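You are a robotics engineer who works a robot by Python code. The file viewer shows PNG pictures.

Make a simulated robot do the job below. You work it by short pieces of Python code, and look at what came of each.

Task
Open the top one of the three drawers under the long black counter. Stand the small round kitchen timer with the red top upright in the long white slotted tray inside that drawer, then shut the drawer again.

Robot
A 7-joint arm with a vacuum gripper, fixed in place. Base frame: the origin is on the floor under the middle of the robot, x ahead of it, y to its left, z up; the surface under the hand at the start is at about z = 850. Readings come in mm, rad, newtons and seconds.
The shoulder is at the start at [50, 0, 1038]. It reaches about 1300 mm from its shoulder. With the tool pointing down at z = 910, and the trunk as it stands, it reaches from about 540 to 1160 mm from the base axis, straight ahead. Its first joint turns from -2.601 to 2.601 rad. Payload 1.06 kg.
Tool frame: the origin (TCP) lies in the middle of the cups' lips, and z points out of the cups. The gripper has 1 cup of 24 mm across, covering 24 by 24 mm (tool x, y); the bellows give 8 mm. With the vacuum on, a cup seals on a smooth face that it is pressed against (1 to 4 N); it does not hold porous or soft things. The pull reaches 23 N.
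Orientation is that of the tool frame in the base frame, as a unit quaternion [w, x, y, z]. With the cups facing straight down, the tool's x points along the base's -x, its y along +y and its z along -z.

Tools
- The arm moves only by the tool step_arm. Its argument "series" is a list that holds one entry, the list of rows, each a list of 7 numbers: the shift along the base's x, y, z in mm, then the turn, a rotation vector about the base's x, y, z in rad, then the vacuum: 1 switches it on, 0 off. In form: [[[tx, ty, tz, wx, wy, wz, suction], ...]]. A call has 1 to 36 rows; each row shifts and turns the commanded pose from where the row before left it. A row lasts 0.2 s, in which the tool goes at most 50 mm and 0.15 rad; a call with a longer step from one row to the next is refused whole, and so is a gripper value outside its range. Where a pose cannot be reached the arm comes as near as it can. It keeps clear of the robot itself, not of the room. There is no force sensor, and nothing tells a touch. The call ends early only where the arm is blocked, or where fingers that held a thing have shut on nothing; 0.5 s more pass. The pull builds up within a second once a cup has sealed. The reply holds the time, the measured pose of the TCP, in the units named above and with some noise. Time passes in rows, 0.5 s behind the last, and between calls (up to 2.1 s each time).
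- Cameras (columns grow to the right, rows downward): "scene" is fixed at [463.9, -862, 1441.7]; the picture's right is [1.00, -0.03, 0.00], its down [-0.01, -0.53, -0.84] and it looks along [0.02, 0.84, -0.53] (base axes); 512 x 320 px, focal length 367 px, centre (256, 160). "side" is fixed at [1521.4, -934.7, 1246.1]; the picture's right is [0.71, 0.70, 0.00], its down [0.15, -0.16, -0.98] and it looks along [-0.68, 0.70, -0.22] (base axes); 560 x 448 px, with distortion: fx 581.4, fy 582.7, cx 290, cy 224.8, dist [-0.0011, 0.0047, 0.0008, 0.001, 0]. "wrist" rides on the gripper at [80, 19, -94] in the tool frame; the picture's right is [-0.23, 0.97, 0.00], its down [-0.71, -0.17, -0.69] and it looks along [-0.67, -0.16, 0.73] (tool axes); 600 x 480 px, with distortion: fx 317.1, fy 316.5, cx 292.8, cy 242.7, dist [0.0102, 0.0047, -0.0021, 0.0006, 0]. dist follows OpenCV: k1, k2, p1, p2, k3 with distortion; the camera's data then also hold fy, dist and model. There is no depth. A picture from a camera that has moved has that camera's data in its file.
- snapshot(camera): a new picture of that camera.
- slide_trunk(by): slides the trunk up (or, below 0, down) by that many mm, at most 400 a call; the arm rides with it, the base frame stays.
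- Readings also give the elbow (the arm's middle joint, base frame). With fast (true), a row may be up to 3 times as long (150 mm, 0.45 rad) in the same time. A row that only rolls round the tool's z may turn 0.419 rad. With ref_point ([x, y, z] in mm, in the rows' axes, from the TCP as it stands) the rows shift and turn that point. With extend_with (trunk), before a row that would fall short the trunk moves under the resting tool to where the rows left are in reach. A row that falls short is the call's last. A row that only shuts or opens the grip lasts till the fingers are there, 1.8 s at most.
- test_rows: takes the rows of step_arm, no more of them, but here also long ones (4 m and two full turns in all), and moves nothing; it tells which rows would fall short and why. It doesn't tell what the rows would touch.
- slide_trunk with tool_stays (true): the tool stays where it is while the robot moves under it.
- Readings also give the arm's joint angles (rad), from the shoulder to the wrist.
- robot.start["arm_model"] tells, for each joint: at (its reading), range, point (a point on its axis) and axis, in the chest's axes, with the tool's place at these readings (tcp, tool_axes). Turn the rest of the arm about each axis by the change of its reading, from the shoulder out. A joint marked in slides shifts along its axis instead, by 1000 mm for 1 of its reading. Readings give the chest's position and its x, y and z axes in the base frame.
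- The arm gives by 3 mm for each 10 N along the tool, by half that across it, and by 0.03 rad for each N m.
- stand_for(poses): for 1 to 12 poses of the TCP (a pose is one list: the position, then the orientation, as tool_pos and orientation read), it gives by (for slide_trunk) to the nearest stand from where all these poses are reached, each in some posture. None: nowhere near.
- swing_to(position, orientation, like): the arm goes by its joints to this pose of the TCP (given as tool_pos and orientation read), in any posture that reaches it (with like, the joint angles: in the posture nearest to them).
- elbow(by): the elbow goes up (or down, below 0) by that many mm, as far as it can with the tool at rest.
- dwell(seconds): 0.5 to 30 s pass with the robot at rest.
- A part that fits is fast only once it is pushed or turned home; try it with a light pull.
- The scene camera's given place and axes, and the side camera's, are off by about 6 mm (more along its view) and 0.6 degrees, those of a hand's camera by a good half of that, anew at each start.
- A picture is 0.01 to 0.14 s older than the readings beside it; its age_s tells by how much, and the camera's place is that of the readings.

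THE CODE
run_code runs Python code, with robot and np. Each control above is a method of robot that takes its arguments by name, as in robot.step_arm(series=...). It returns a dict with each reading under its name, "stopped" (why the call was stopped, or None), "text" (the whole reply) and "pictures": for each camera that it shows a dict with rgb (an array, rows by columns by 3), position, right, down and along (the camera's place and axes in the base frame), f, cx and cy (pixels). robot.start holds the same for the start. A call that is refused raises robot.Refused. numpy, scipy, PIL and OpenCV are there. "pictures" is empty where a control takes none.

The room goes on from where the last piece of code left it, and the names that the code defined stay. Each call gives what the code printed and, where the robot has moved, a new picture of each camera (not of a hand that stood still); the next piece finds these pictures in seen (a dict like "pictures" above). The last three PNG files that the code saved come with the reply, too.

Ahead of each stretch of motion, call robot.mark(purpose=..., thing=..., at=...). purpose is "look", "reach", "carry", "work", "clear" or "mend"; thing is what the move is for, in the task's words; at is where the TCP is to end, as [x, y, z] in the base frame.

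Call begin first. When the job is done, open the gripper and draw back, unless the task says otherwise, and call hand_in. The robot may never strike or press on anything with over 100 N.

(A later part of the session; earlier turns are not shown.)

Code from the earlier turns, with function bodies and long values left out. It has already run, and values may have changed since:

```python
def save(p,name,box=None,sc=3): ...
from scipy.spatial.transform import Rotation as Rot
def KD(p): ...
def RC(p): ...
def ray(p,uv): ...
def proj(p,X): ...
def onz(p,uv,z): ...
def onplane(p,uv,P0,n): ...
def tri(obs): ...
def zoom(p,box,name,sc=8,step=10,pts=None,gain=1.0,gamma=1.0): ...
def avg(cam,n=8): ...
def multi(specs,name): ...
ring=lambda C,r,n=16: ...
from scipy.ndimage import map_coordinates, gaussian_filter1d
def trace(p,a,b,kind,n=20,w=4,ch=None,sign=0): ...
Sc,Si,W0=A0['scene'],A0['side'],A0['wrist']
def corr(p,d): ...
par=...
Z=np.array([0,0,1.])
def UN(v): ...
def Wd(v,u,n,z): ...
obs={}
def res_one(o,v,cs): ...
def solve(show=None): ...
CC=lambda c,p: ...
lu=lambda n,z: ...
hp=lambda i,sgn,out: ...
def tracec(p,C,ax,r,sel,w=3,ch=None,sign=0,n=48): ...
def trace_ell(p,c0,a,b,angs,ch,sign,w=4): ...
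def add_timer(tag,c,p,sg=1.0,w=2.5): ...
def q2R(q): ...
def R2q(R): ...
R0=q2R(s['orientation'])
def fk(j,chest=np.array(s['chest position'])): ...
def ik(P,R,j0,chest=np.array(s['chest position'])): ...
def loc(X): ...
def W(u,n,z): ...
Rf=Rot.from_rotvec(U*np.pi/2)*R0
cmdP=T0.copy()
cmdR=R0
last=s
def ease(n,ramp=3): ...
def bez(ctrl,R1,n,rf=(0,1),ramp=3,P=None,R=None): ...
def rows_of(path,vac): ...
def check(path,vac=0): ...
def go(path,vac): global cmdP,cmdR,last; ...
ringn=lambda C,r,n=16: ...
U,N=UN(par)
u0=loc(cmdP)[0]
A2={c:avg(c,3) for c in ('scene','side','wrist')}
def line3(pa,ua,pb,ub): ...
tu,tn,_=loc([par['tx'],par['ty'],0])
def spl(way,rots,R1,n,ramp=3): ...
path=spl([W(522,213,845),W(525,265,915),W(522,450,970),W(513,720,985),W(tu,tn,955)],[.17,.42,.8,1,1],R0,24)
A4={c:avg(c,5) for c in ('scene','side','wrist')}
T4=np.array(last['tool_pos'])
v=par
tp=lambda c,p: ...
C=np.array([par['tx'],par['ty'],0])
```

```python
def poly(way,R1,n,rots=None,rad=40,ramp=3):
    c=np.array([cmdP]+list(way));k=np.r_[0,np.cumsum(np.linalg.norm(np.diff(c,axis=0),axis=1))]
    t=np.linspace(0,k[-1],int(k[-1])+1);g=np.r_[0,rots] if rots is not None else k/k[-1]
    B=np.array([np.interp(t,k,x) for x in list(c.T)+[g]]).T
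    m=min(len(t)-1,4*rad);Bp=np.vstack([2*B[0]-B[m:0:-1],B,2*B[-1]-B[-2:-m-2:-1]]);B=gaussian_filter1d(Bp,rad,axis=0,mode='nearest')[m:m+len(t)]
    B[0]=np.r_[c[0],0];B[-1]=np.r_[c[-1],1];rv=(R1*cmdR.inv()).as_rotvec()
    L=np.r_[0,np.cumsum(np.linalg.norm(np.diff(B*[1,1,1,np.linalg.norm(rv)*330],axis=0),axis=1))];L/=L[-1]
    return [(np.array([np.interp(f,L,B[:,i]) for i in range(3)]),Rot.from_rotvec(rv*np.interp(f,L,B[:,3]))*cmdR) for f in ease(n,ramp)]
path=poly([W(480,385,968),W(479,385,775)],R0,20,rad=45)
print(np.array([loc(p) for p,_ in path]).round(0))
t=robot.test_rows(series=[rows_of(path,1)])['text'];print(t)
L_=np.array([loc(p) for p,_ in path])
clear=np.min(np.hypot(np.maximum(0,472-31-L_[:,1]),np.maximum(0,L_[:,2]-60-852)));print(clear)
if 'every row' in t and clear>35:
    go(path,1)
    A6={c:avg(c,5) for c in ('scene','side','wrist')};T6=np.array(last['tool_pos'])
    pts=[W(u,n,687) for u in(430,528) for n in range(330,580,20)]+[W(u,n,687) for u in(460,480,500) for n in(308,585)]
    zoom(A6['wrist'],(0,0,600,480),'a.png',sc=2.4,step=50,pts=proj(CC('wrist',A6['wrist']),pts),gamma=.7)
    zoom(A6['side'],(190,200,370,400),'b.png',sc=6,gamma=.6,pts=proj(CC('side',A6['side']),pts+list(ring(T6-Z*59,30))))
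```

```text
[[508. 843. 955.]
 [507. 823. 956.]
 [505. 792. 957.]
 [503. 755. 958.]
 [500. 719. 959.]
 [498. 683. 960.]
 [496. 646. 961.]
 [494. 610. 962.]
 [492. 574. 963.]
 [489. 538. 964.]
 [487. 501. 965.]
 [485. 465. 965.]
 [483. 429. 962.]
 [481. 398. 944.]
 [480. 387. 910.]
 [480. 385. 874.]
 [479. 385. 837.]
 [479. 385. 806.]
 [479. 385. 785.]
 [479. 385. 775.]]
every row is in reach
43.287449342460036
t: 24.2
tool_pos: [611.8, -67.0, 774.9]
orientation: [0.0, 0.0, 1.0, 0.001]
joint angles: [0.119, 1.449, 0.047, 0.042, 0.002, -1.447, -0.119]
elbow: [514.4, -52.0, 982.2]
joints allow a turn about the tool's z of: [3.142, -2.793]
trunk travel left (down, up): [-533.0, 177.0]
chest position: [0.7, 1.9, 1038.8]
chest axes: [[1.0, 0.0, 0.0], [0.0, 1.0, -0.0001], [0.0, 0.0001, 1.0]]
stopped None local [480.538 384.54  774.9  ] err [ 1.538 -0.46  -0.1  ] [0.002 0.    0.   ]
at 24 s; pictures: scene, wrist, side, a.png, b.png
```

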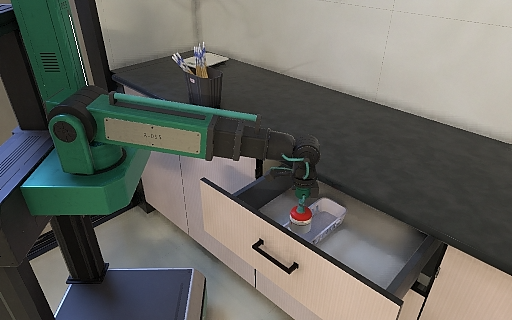

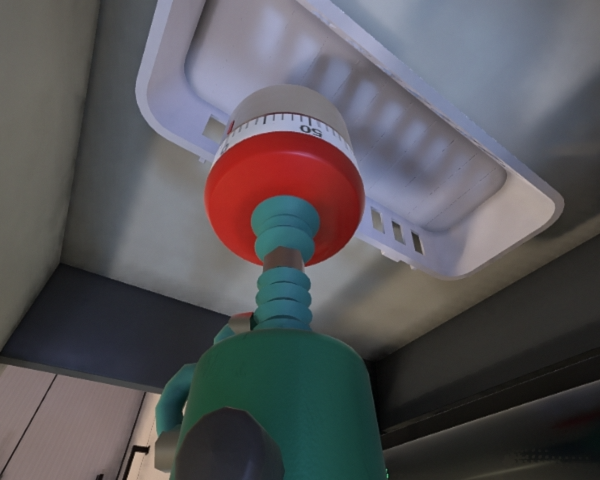

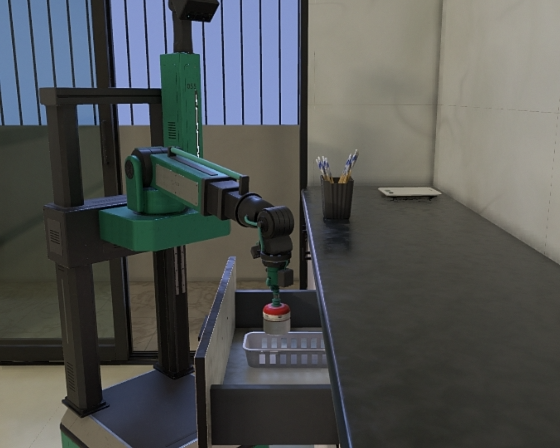

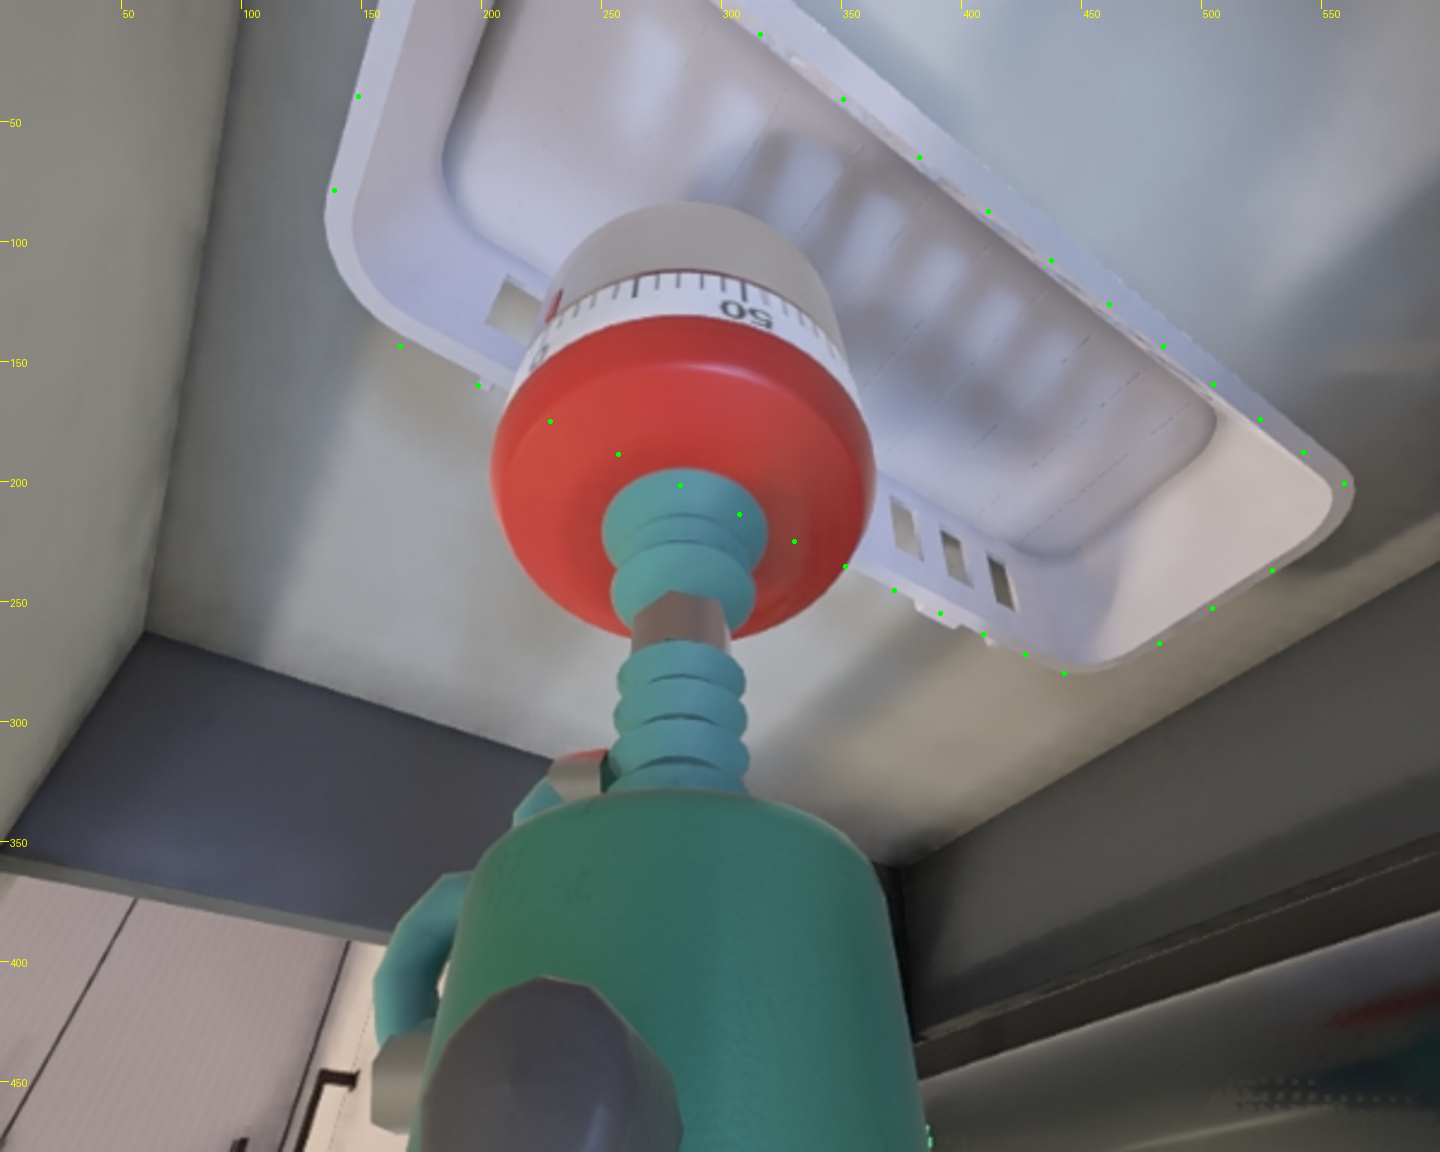

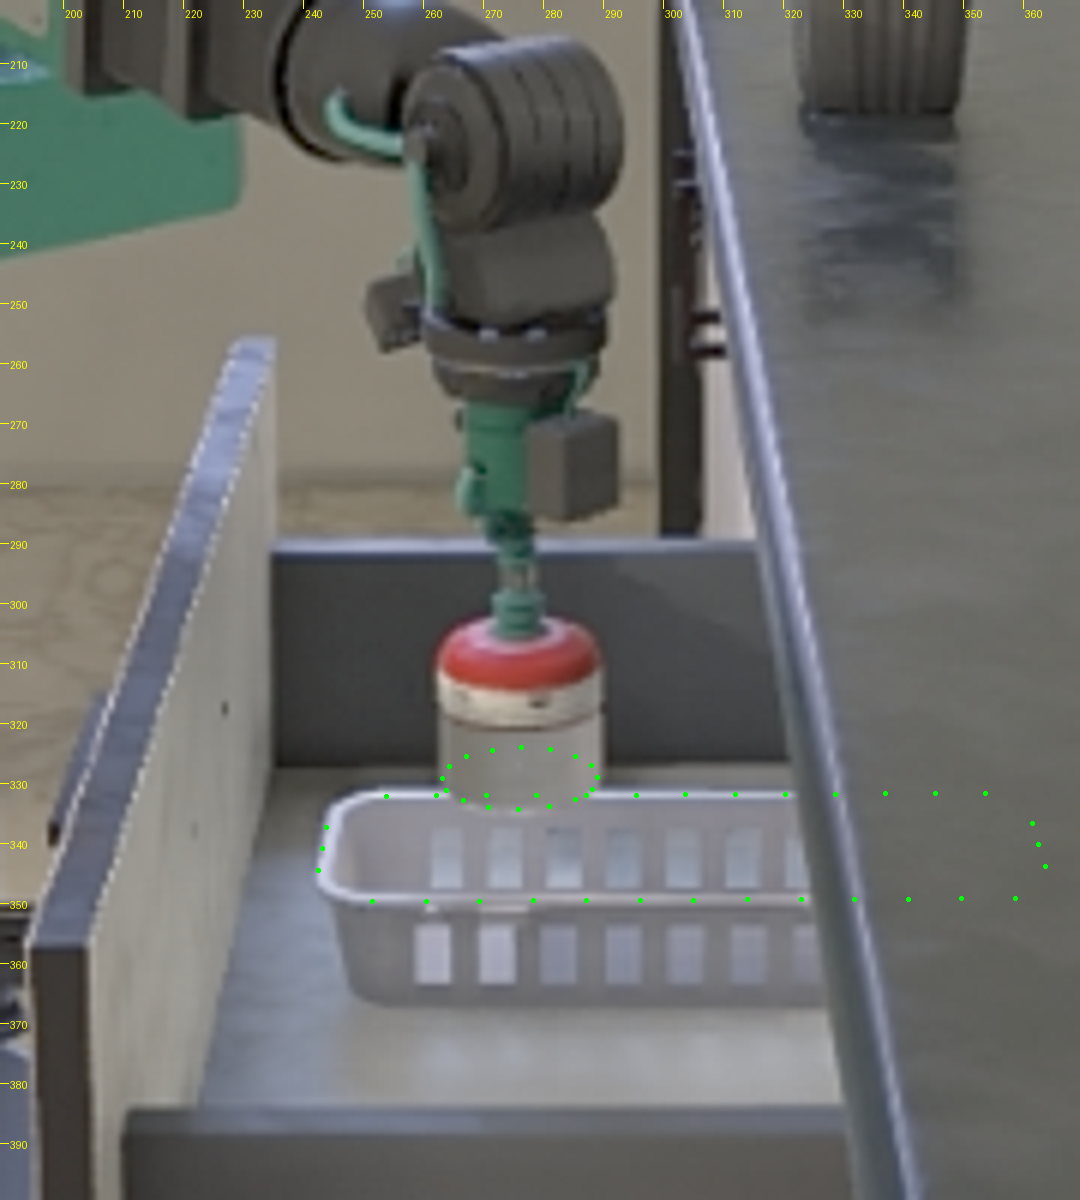

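```python
cS,cI,cW=[CC(c,A6[c]) for c in('scene','side','wrist')]
w=lambda x,y:(x/2.4-.5,y/2.4-.5)
for z in(685,687):
    print(z,[loc(onz(cW,w(*p),z)).round(1) for p in[(785,0),(1300,425),(420,343),(880,580),(345,110)]])
print('floor edge +u',[loc(onz(cW,w(*p),640)).round(1) for p in[(520,258),(950,512),(470,70)]])
print('drawer floor/front',line3(cW,[w(240,0),w(146,630)],cI,[(234.5,327.5),(222.3,383)]))
print('tray floor far end',line3(cW,[w(1100,540),w(1190,468)],cS,[(327,211.7),(336,216.8)]))
print('slot bottom',line3(cW,[w(508,275),w(893,496),w(988,551)],cI,[(258.7,363.5),(317,363.4)]))
print('slot top',line3(cW,[w(486,322),w(897,548),w(998,601)],cI,[(258.7,353.6),(317,353.6)]))
print('floor left',line3(cS,[(258,209.3),(305,177)],cI,[(237,327.2),(320,326.6)]))
for u in(515,520):print('tray bottom',loc(onplane(cI,(290,367),W(u,0,0),U)))
c0=CC('side',Si);tc=np.array([par['tx'],par['ty'],0]);d=c0['position']-tc;d[2]=0;d/=np.linalg.norm(d)
print('timer base',onplane(c0,(496,280.3),tc+29*d,d))
```

```text
685 [array([423.6, 371.2, 685. ]), array([425.7, 542.7, 685. ]), array([525.7, 333.7, 685. ]), array([528.1, 484.4, 685. ]), array([484.6, 305.9, 685. ])]
687 [array([423.5, 370.9, 687. ]), array([425.6, 540.5, 687. ]), array([524.4, 333.8, 687. ]), array([526.8, 482.9, 687. ]), array([483.8, 306.4, 687. ])]
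floor edge +u [array([513.1, 346.7, 640. ]), array([516.4, 518.1, 640. ]), array([477.3, 319.3, 640. ])]
drawer floor/front [array([491.969, 270.365, 641.967]), array([756.583, 267.69 , 631.014])]
tray floor far end [array([586.125, 828.029, 395.268]), array([478.763, 685.067, 533.624])]
slot bottom [array([515.853, 345.669, 647.746]), array([517.858, 489.651, 648.217]), array([518.771, 536.99 , 648.496])]
slot top [array([518.37 , 345.53 , 673.168]), array([521.193, 488.227, 673.739]), array([521.531, 535.205, 673.648])]
floor left [array([281.464, 423.168, 638.275]), array([278.809, 687.896, 637.86 ])]
tray bottom [515.    415.995 638.319]
tray bottom [520.    415.967 640.808]
timer base [989.771 230.852 850.555]
at 24 s; pictures: none, as the robot has not moved
```

```python
robot.mark(purpose='carry',thing='kitchen timer',at=W(474.5,387,699).tolist())
go([(W(u,n,z),R0) for u,n,z in((478,385.5,767),(475.5,386.5,751),(474.5,387,733),(474.5,387,718),(474.5,387,708),(474.5,387,702),(474.5,387,698.5))],1)
```

```text
t: 25.8
tool_pos: [608.8, -61.0, 702.3]
orientation: [0.001, 0.0, 1.0, 0.001]
joint angles: [0.11, 1.321, 0.052, 0.049, 0.002, -1.318, -0.112]
elbow: [514.0, -49.9, 916.6]
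joints allow a turn about the tool's z of: [2.967, -2.793]
trunk travel left (down, up): [-533.0, 177.0]
chest position: [-0.8, -0.0, 1038.3]
chest axes: [[1.0, 0.0, 0.0005], [0.0, 1.0, -0.0001], [-0.0005, 0.0001, 1.0]]
stopped None local [474.177 386.671 702.3  ] err [-0.323 -0.329  3.8  ] [ 0.002 -0.002  0.   ]
at 26 s; pictures: scene, wrist, side
```

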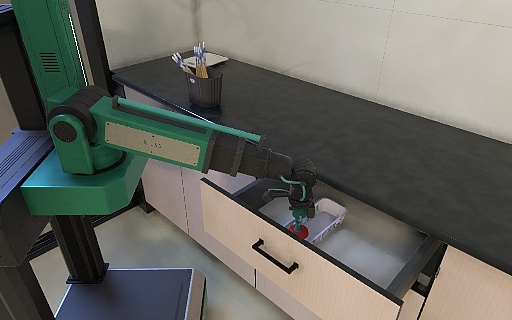

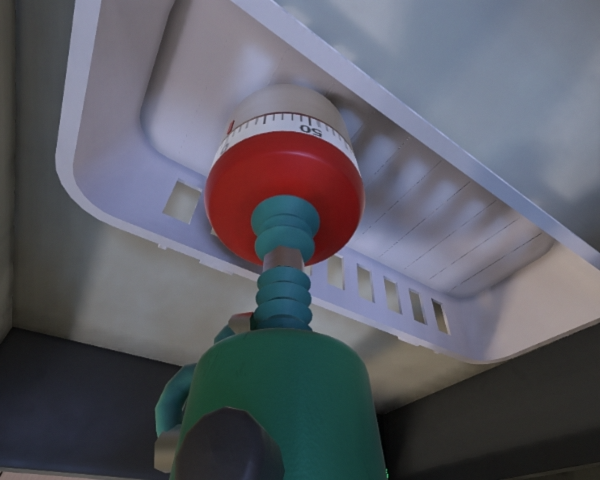

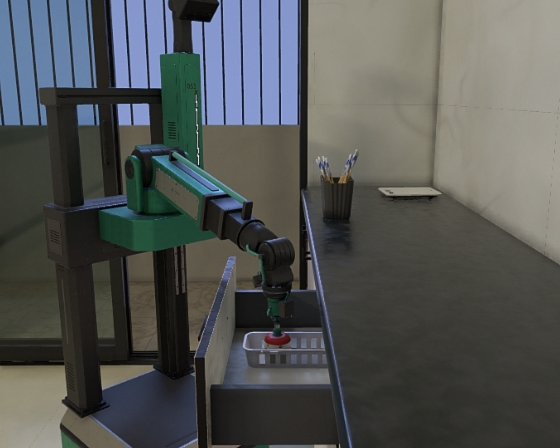

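```python
robot.mark(purpose='clear',thing='kitchen timer',at=W(476,382,820).tolist())
go([(cmdP,cmdR)]*2+[(W(u,n,z),R0) for u,n,z in((474.5,387,703),(474.5,387,715),(474.5,387,738),(474.5,387,768),(475,385,798),(476,382,820))],0)
A7={c:avg(c,4) for c in ('scene','side','wrist')}
multi([dict(p=A7['side'],box=(225,300,335,390),sc=7,gamma=.7),dict(p=A7['scene'],box=(270,185,355,255),sc=8,gamma=.7)],'a.png')
path=poly([W(490,345,875),W(522,205,875),W(u0,212,778),W(u0,235,778)],Rf,16,rots=[.1,.68,1,1],rad=18)
check(path)
```

```text
t: 28.3
tool_pos: [607.8, -67.5, 820.6]
orientation: [0.001, 0.0, 1.0, 0.001]
joint angles: [0.122, 1.525, 0.044, 0.038, 0.002, -1.522, -0.122]
elbow: [507.8, -55.9, 1014.2]
joints allow a turn about the tool's z of: [3.142, -2.793]
trunk travel left (down, up): [-533.0, 177.0]
chest position: [-0.3, -0.1, 1038.1]
chest axes: [[1.0, 0.0, 0.0], [0.0, 1.0, 0.0], [0.0, 0.0, 1.0]]
stopped None local [478.059 381.362 820.6  ] err [ 2.059 -0.638  0.6  ] [ 0.002 -0.002  0.   ]
[478. 376. 828.] wrist [ 478.  372. 1021.] cam [408. 331. 921.] [ 0.13  1.54  0.04  0.04  0.02 -1.53 -0.13] 10.3 0.024
[482. 365. 845.] wrist [ 482.  351. 1037.] cam [412. 315. 936.] [ 0.17  1.57  0.03  0.03  0.06 -1.53 -0.17] 20.5 0.048
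[488. 348. 865.] wrist [ 488.  318. 1056.] cam [418. 291. 952.] [ 0.23  1.6   0.03  0.03  0.13 -1.52 -0.23] 27.6 0.083
[494. 327. 874.] wrist [ 494.  275. 1060.] cam [424. 261. 953.] [ 0.3   1.61  0.02  0.02  0.24 -1.49 -0.31] 22.5 0.119
[498. 308. 875.] wrist [ 498.  233. 1053.] cam [428. 232. 945.] [ 0.38  1.6   0.01  0.01  0.37 -1.44 -0.4 ] 19.9 0.124
[503. 289. 875.] wrist [ 503.  193. 1042.] cam [433. 205. 935.] [ 0.46  1.58  0.01  0.01  0.5  -1.42 -0.49] 19.6 0.124
[507. 270. 875.] wrist [ 507.  154. 1029.] cam [437. 179. 924.] [ 0.54  1.55  0.    0.    0.63 -1.41 -0.6 ] 19.6 0.124
[512. 251. 875.] wrist [ 511.  116. 1014.] cam [441. 155. 912.] [ 0.61  1.52  0.    0.    0.77 -1.42 -0.7 ] 19.6 0.124
[516. 232. 874.] wrist [516.  82. 995.] cam [446. 132. 900.] [ 0.69  1.48  0.    0.    0.9  -1.44 -0.79] 19.2 0.125
[519. 216. 871.] wrist [519.  51. 971.] cam [449. 113. 883.] [ 0.75  1.43  0.    0.    1.03 -1.47 -0.88] 17.0 0.127
[520. 208. 857.] wrist [520.  32. 936.] cam [450. 105. 856.] [ 0.79  1.36  0.01  0.01  1.16 -1.49 -0.98] 15.8 0.128
[519. 208. 836.] wrist [519.  23. 892.] cam [449. 105. 822.] [ 0.81  1.28  0.01  0.01  1.28 -1.51 -1.07] 21.4 0.121
[518. 210. 813.] wrist [518.  20. 847.] cam [448. 110. 787.] [ 0.82  1.19  0.02  0.02  1.39 -1.53 -1.16] 22.9 0.119
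[516. 213. 793.] wrist [516.  21. 808.] cam [446. 116. 758.] [ 0.81  1.13  0.03  0.03  1.49 -1.56 -1.23] 19.9 0.101
[516. 224. 781.] wrist [515.  31. 785.] cam [445. 129. 740.] [ 0.79  1.09  0.03  0.03  1.55 -1.57 -1.27] 15.8 0.061
[515. 235. 778.] wrist [515.  42. 778.] cam [445. 141. 735.] [ 0.77  1.07  0.03  0.03  1.58 -1.56 -1.28] 11.5 0.018
would fall short: row 8 (row 8: joint 3, 4 at its end (1 is at the shoulder); short by 10.0 mm and 0.07 rad; another posture of the arm reaches the last pose; with extend_with the robot looks for a place from which the rows are in reach)
at 28 s; pictures: scene, wrist, side, a.png
```

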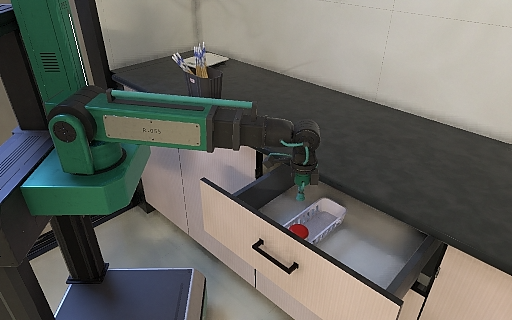

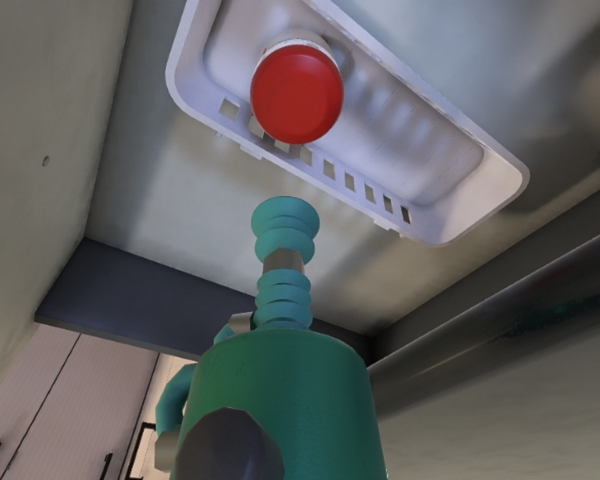

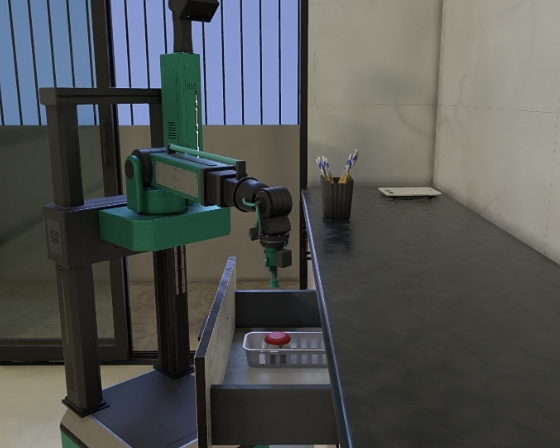

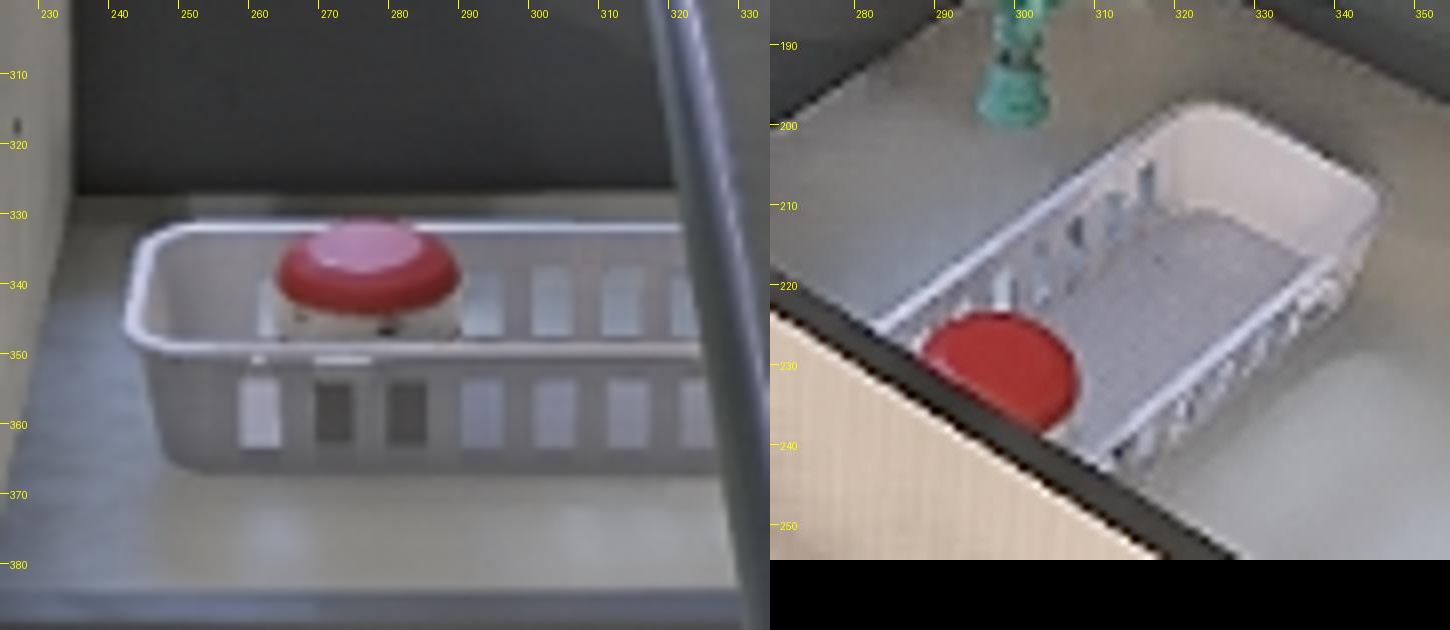

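```python
path=poly([W(500,345,875),W(545,205,875),W(u0+3,212,778),W(u0,235,778)],Rf,16,rots=[.1,.68,1,1],rad=18)
t=robot.test_rows(series=[rows_of(path,0)])['text'];print(t)
if 'every row' in t:
    robot.mark(purpose='reach',thing='top drawer',at=W(u0,235,778).tolist())
    go(path,0)
```

```text
every row is in reach
t: 31.9
tool_pos: [531.7, -198.7, 779.7]
orientation: [0.501, 0.001, 0.708, 0.498]
joint angles: [0.771, 1.077, 0.035, 0.031, 1.578, -1.553, -1.281]
elbow: [330.5, -273.4, 824.7]
joints allow a turn about the tool's z of: [4.189, -1.571]
trunk travel left (down, up): [-533.0, 177.0]
chest position: [-0.3, -0.1, 1038.1]
chest axes: [[1.0, 0.0, 0.0], [0.0, 1.0, 0.0], [0.0, 0.0, 1.0]]
stopped None local [516.809 234.723 779.7  ] err [ 1.507 -0.277  1.7  ] [-0.003 -0.    -0.005]
at 32 s; pictures: scene, wrist, side
```

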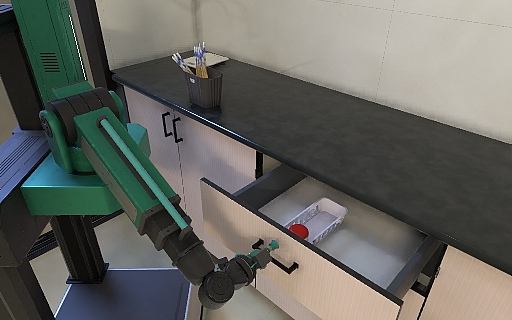

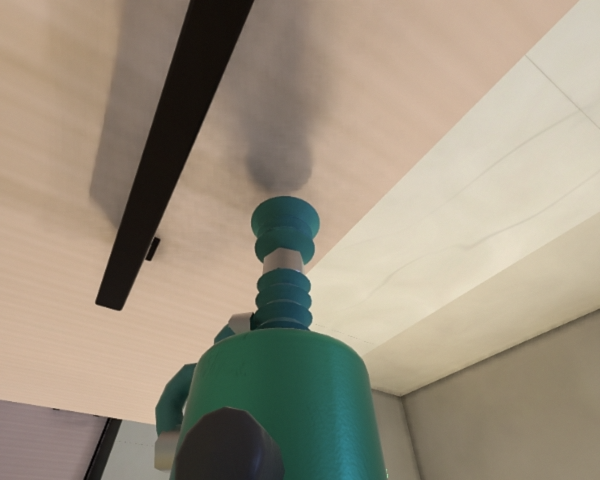

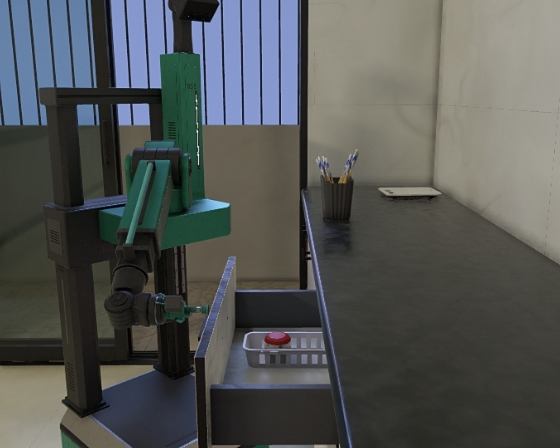

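```python
robot.mark(purpose='work',thing='top drawer',at=W(u0,502,778).tolist())
ns=[241,247,252,258,267,280,297,317,337,357,377,397,417,436,453,467,478,487,493,498,501,502]
go([(W(u0,n,778),Rf) for n in ns],0)
A8={c:avg(c,4) for c in ('scene','side','wrist')}
multi([dict(p=A2['wrist'],box=(0,200,250,480),sc=3,step=50),dict(p=A8['wrist'],box=(0,200,250,480),sc=3,step=50)],'a.png')
```

```text
t: 36.7
tool_pos: [719.8, -8.5, 778.5]
orientation: [0.5, 0.001, 0.708, 0.498]
joint angles: [0.267, 1.133, 0.066, 0.063, 1.806, -1.1, -1.281]
elbow: [493.5, -120.5, 823.4]
joints allow a turn about the tool's z of: [4.189, -1.745]
trunk travel left (down, up): [-533.0, 177.0]
chest position: [-0.4, -0.1, 1038.1]
chest axes: [[1.0, 0.0, 0.0], [0.0, 1.0, 0.0], [0.0, 0.0, 1.0]]
stopped None local [515.71  502.223 778.5  ] err [0.407 0.223 0.5  ] [-0.003  0.001 -0.004]
at 37 s; pictures: scene, wrist, side, a.png
```

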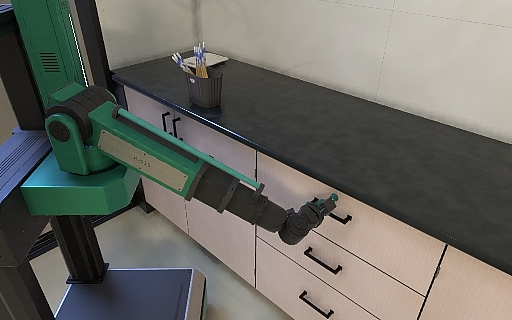

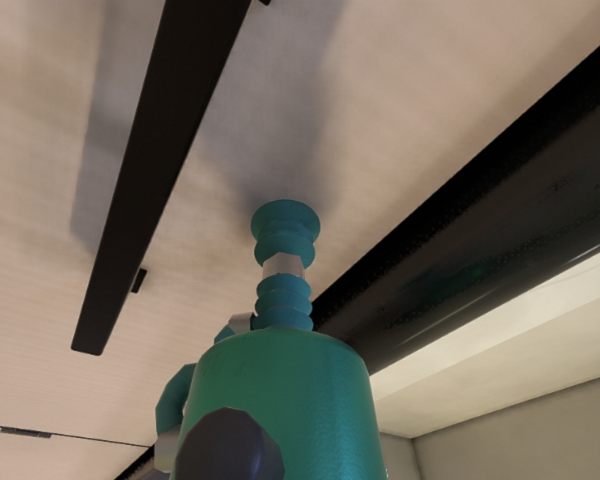

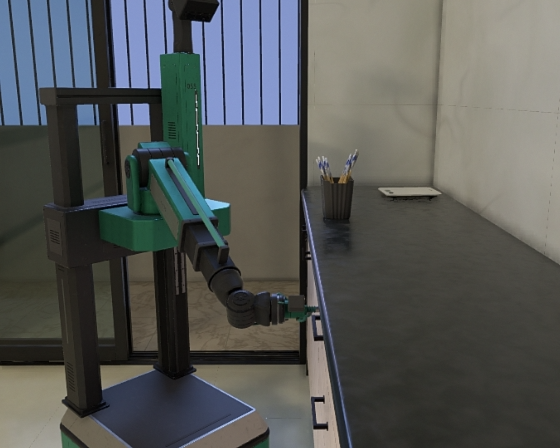

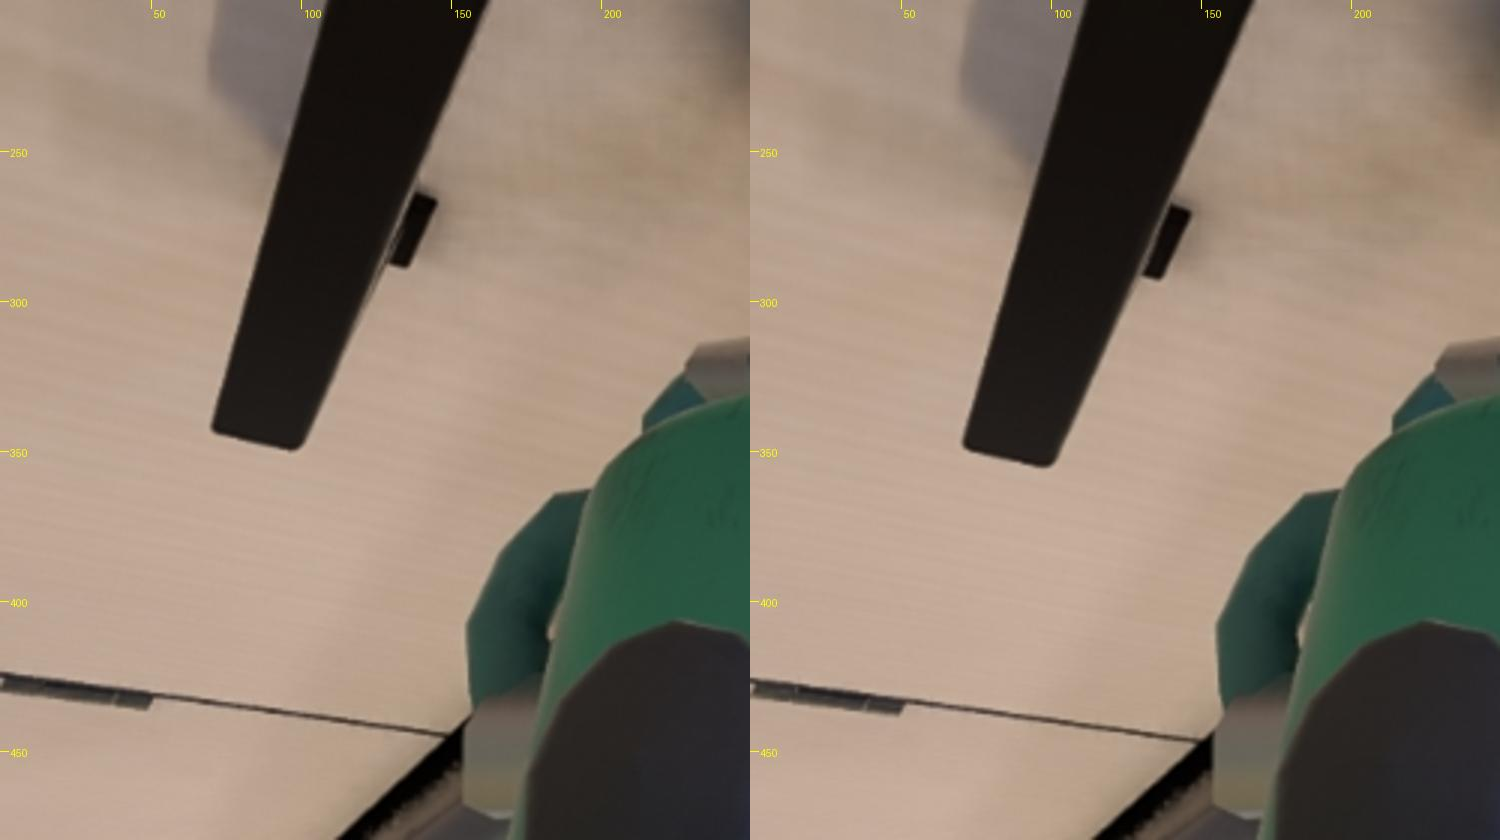

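```python
robot.mark(purpose='clear',thing='top drawer',at=W(u0,350,790).tolist())
go(bez([W(u0,430,778),W(u0,350,790)],Rf,7,ramp=2),0)
A9={c:avg(c,6) for c in ('scene','side')}
multi([dict(p=Sc,box=(300,180,460,310),sc=4.5,step=20),dict(p=A9['scene'],box=(300,180,460,310),sc=4.5,step=20)],'a.png')
multi([dict(p=Si,box=(302,305,336,350),sc=16,step=5),dict(p=A9['side'],box=(302,305,336,350),sc=16,step=5)],'b.png')
for p in(Si,A9['side']): print(trace(p,(311.6,320),(312.8,335),'edge',n=5,w=2).mean(0))
```

```text
t: 38.4
tool_pos: [611.8, -117.9, 791.1]
orientation: [0.5, 0.001, 0.708, 0.498]
joint angles: [0.538, 1.108, 0.038, 0.035, 1.681, -1.344, -1.262]
elbow: [397.2, -206.0, 837.1]
joints allow a turn about the tool's z of: [4.189, -1.745]
trunk travel left (down, up): [-533.0, 177.0]
chest position: [-0.4, -0.1, 1038.1]
chest axes: [[1.0, 0.0, 0.0001], [0.0, 1.0, 0.0], [-0.0001, 0.0, 1.0]]
stopped None local [516.478 348.497 791.1  ] err [ 1.176 -1.503  1.1  ] [-0.003  0.001 -0.004]
edge rms 0.04 [311.401 320.016] [312.9   334.992]
[312.16  327.503]
edge rms 0.03 [311.301 320.024] [312.8 335. ]
[312.08 327.51]
at 38 s; pictures: scene, wrist, side, a.png, b.png
```

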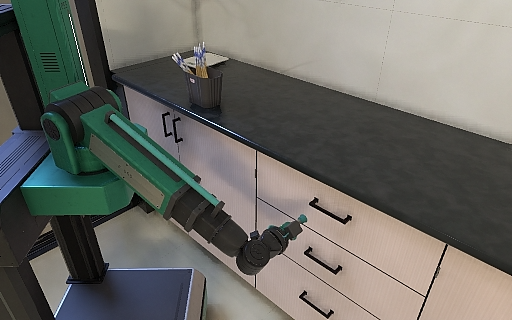

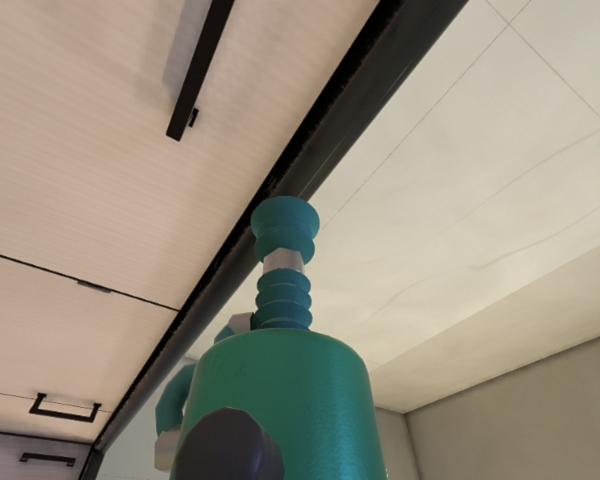

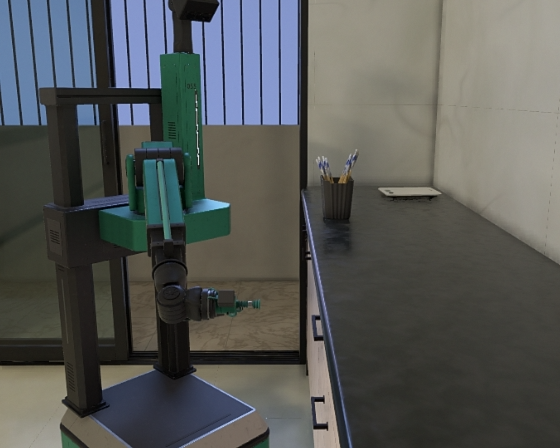

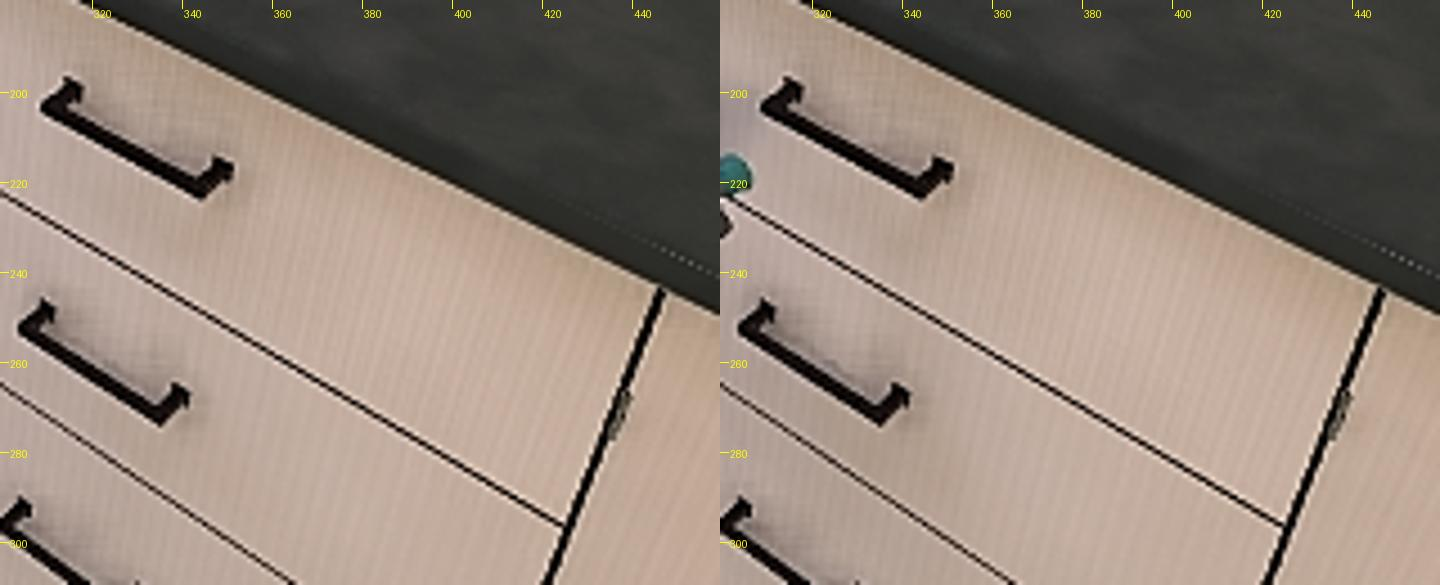

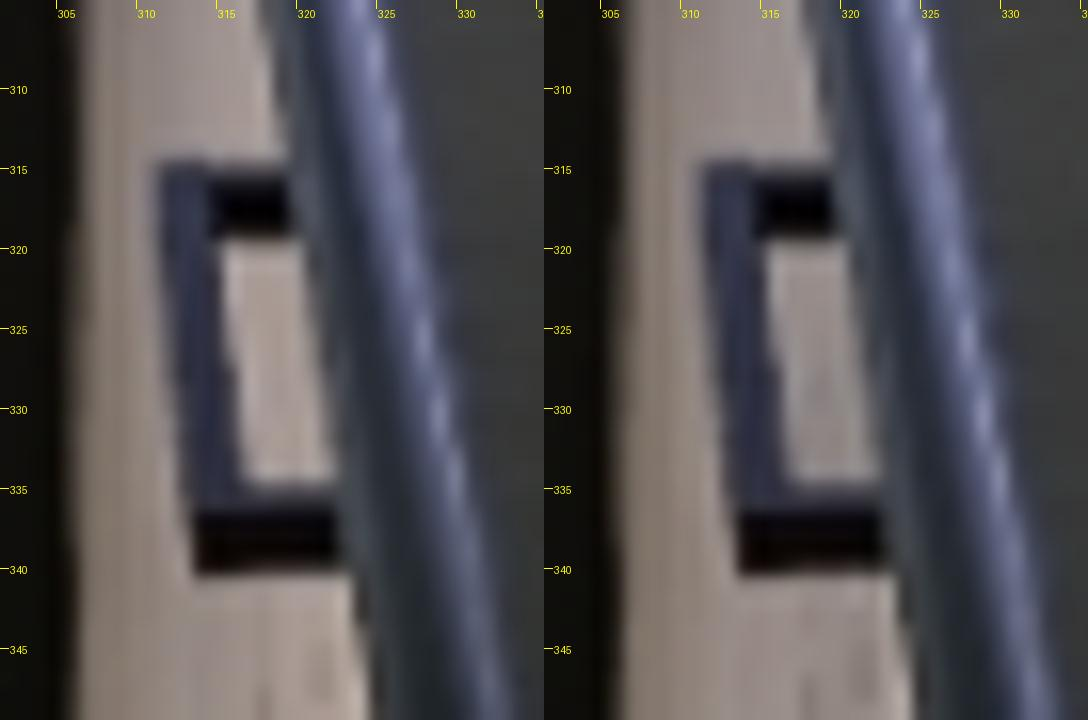

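Request:
hand_in()

```text
Handed in.
```

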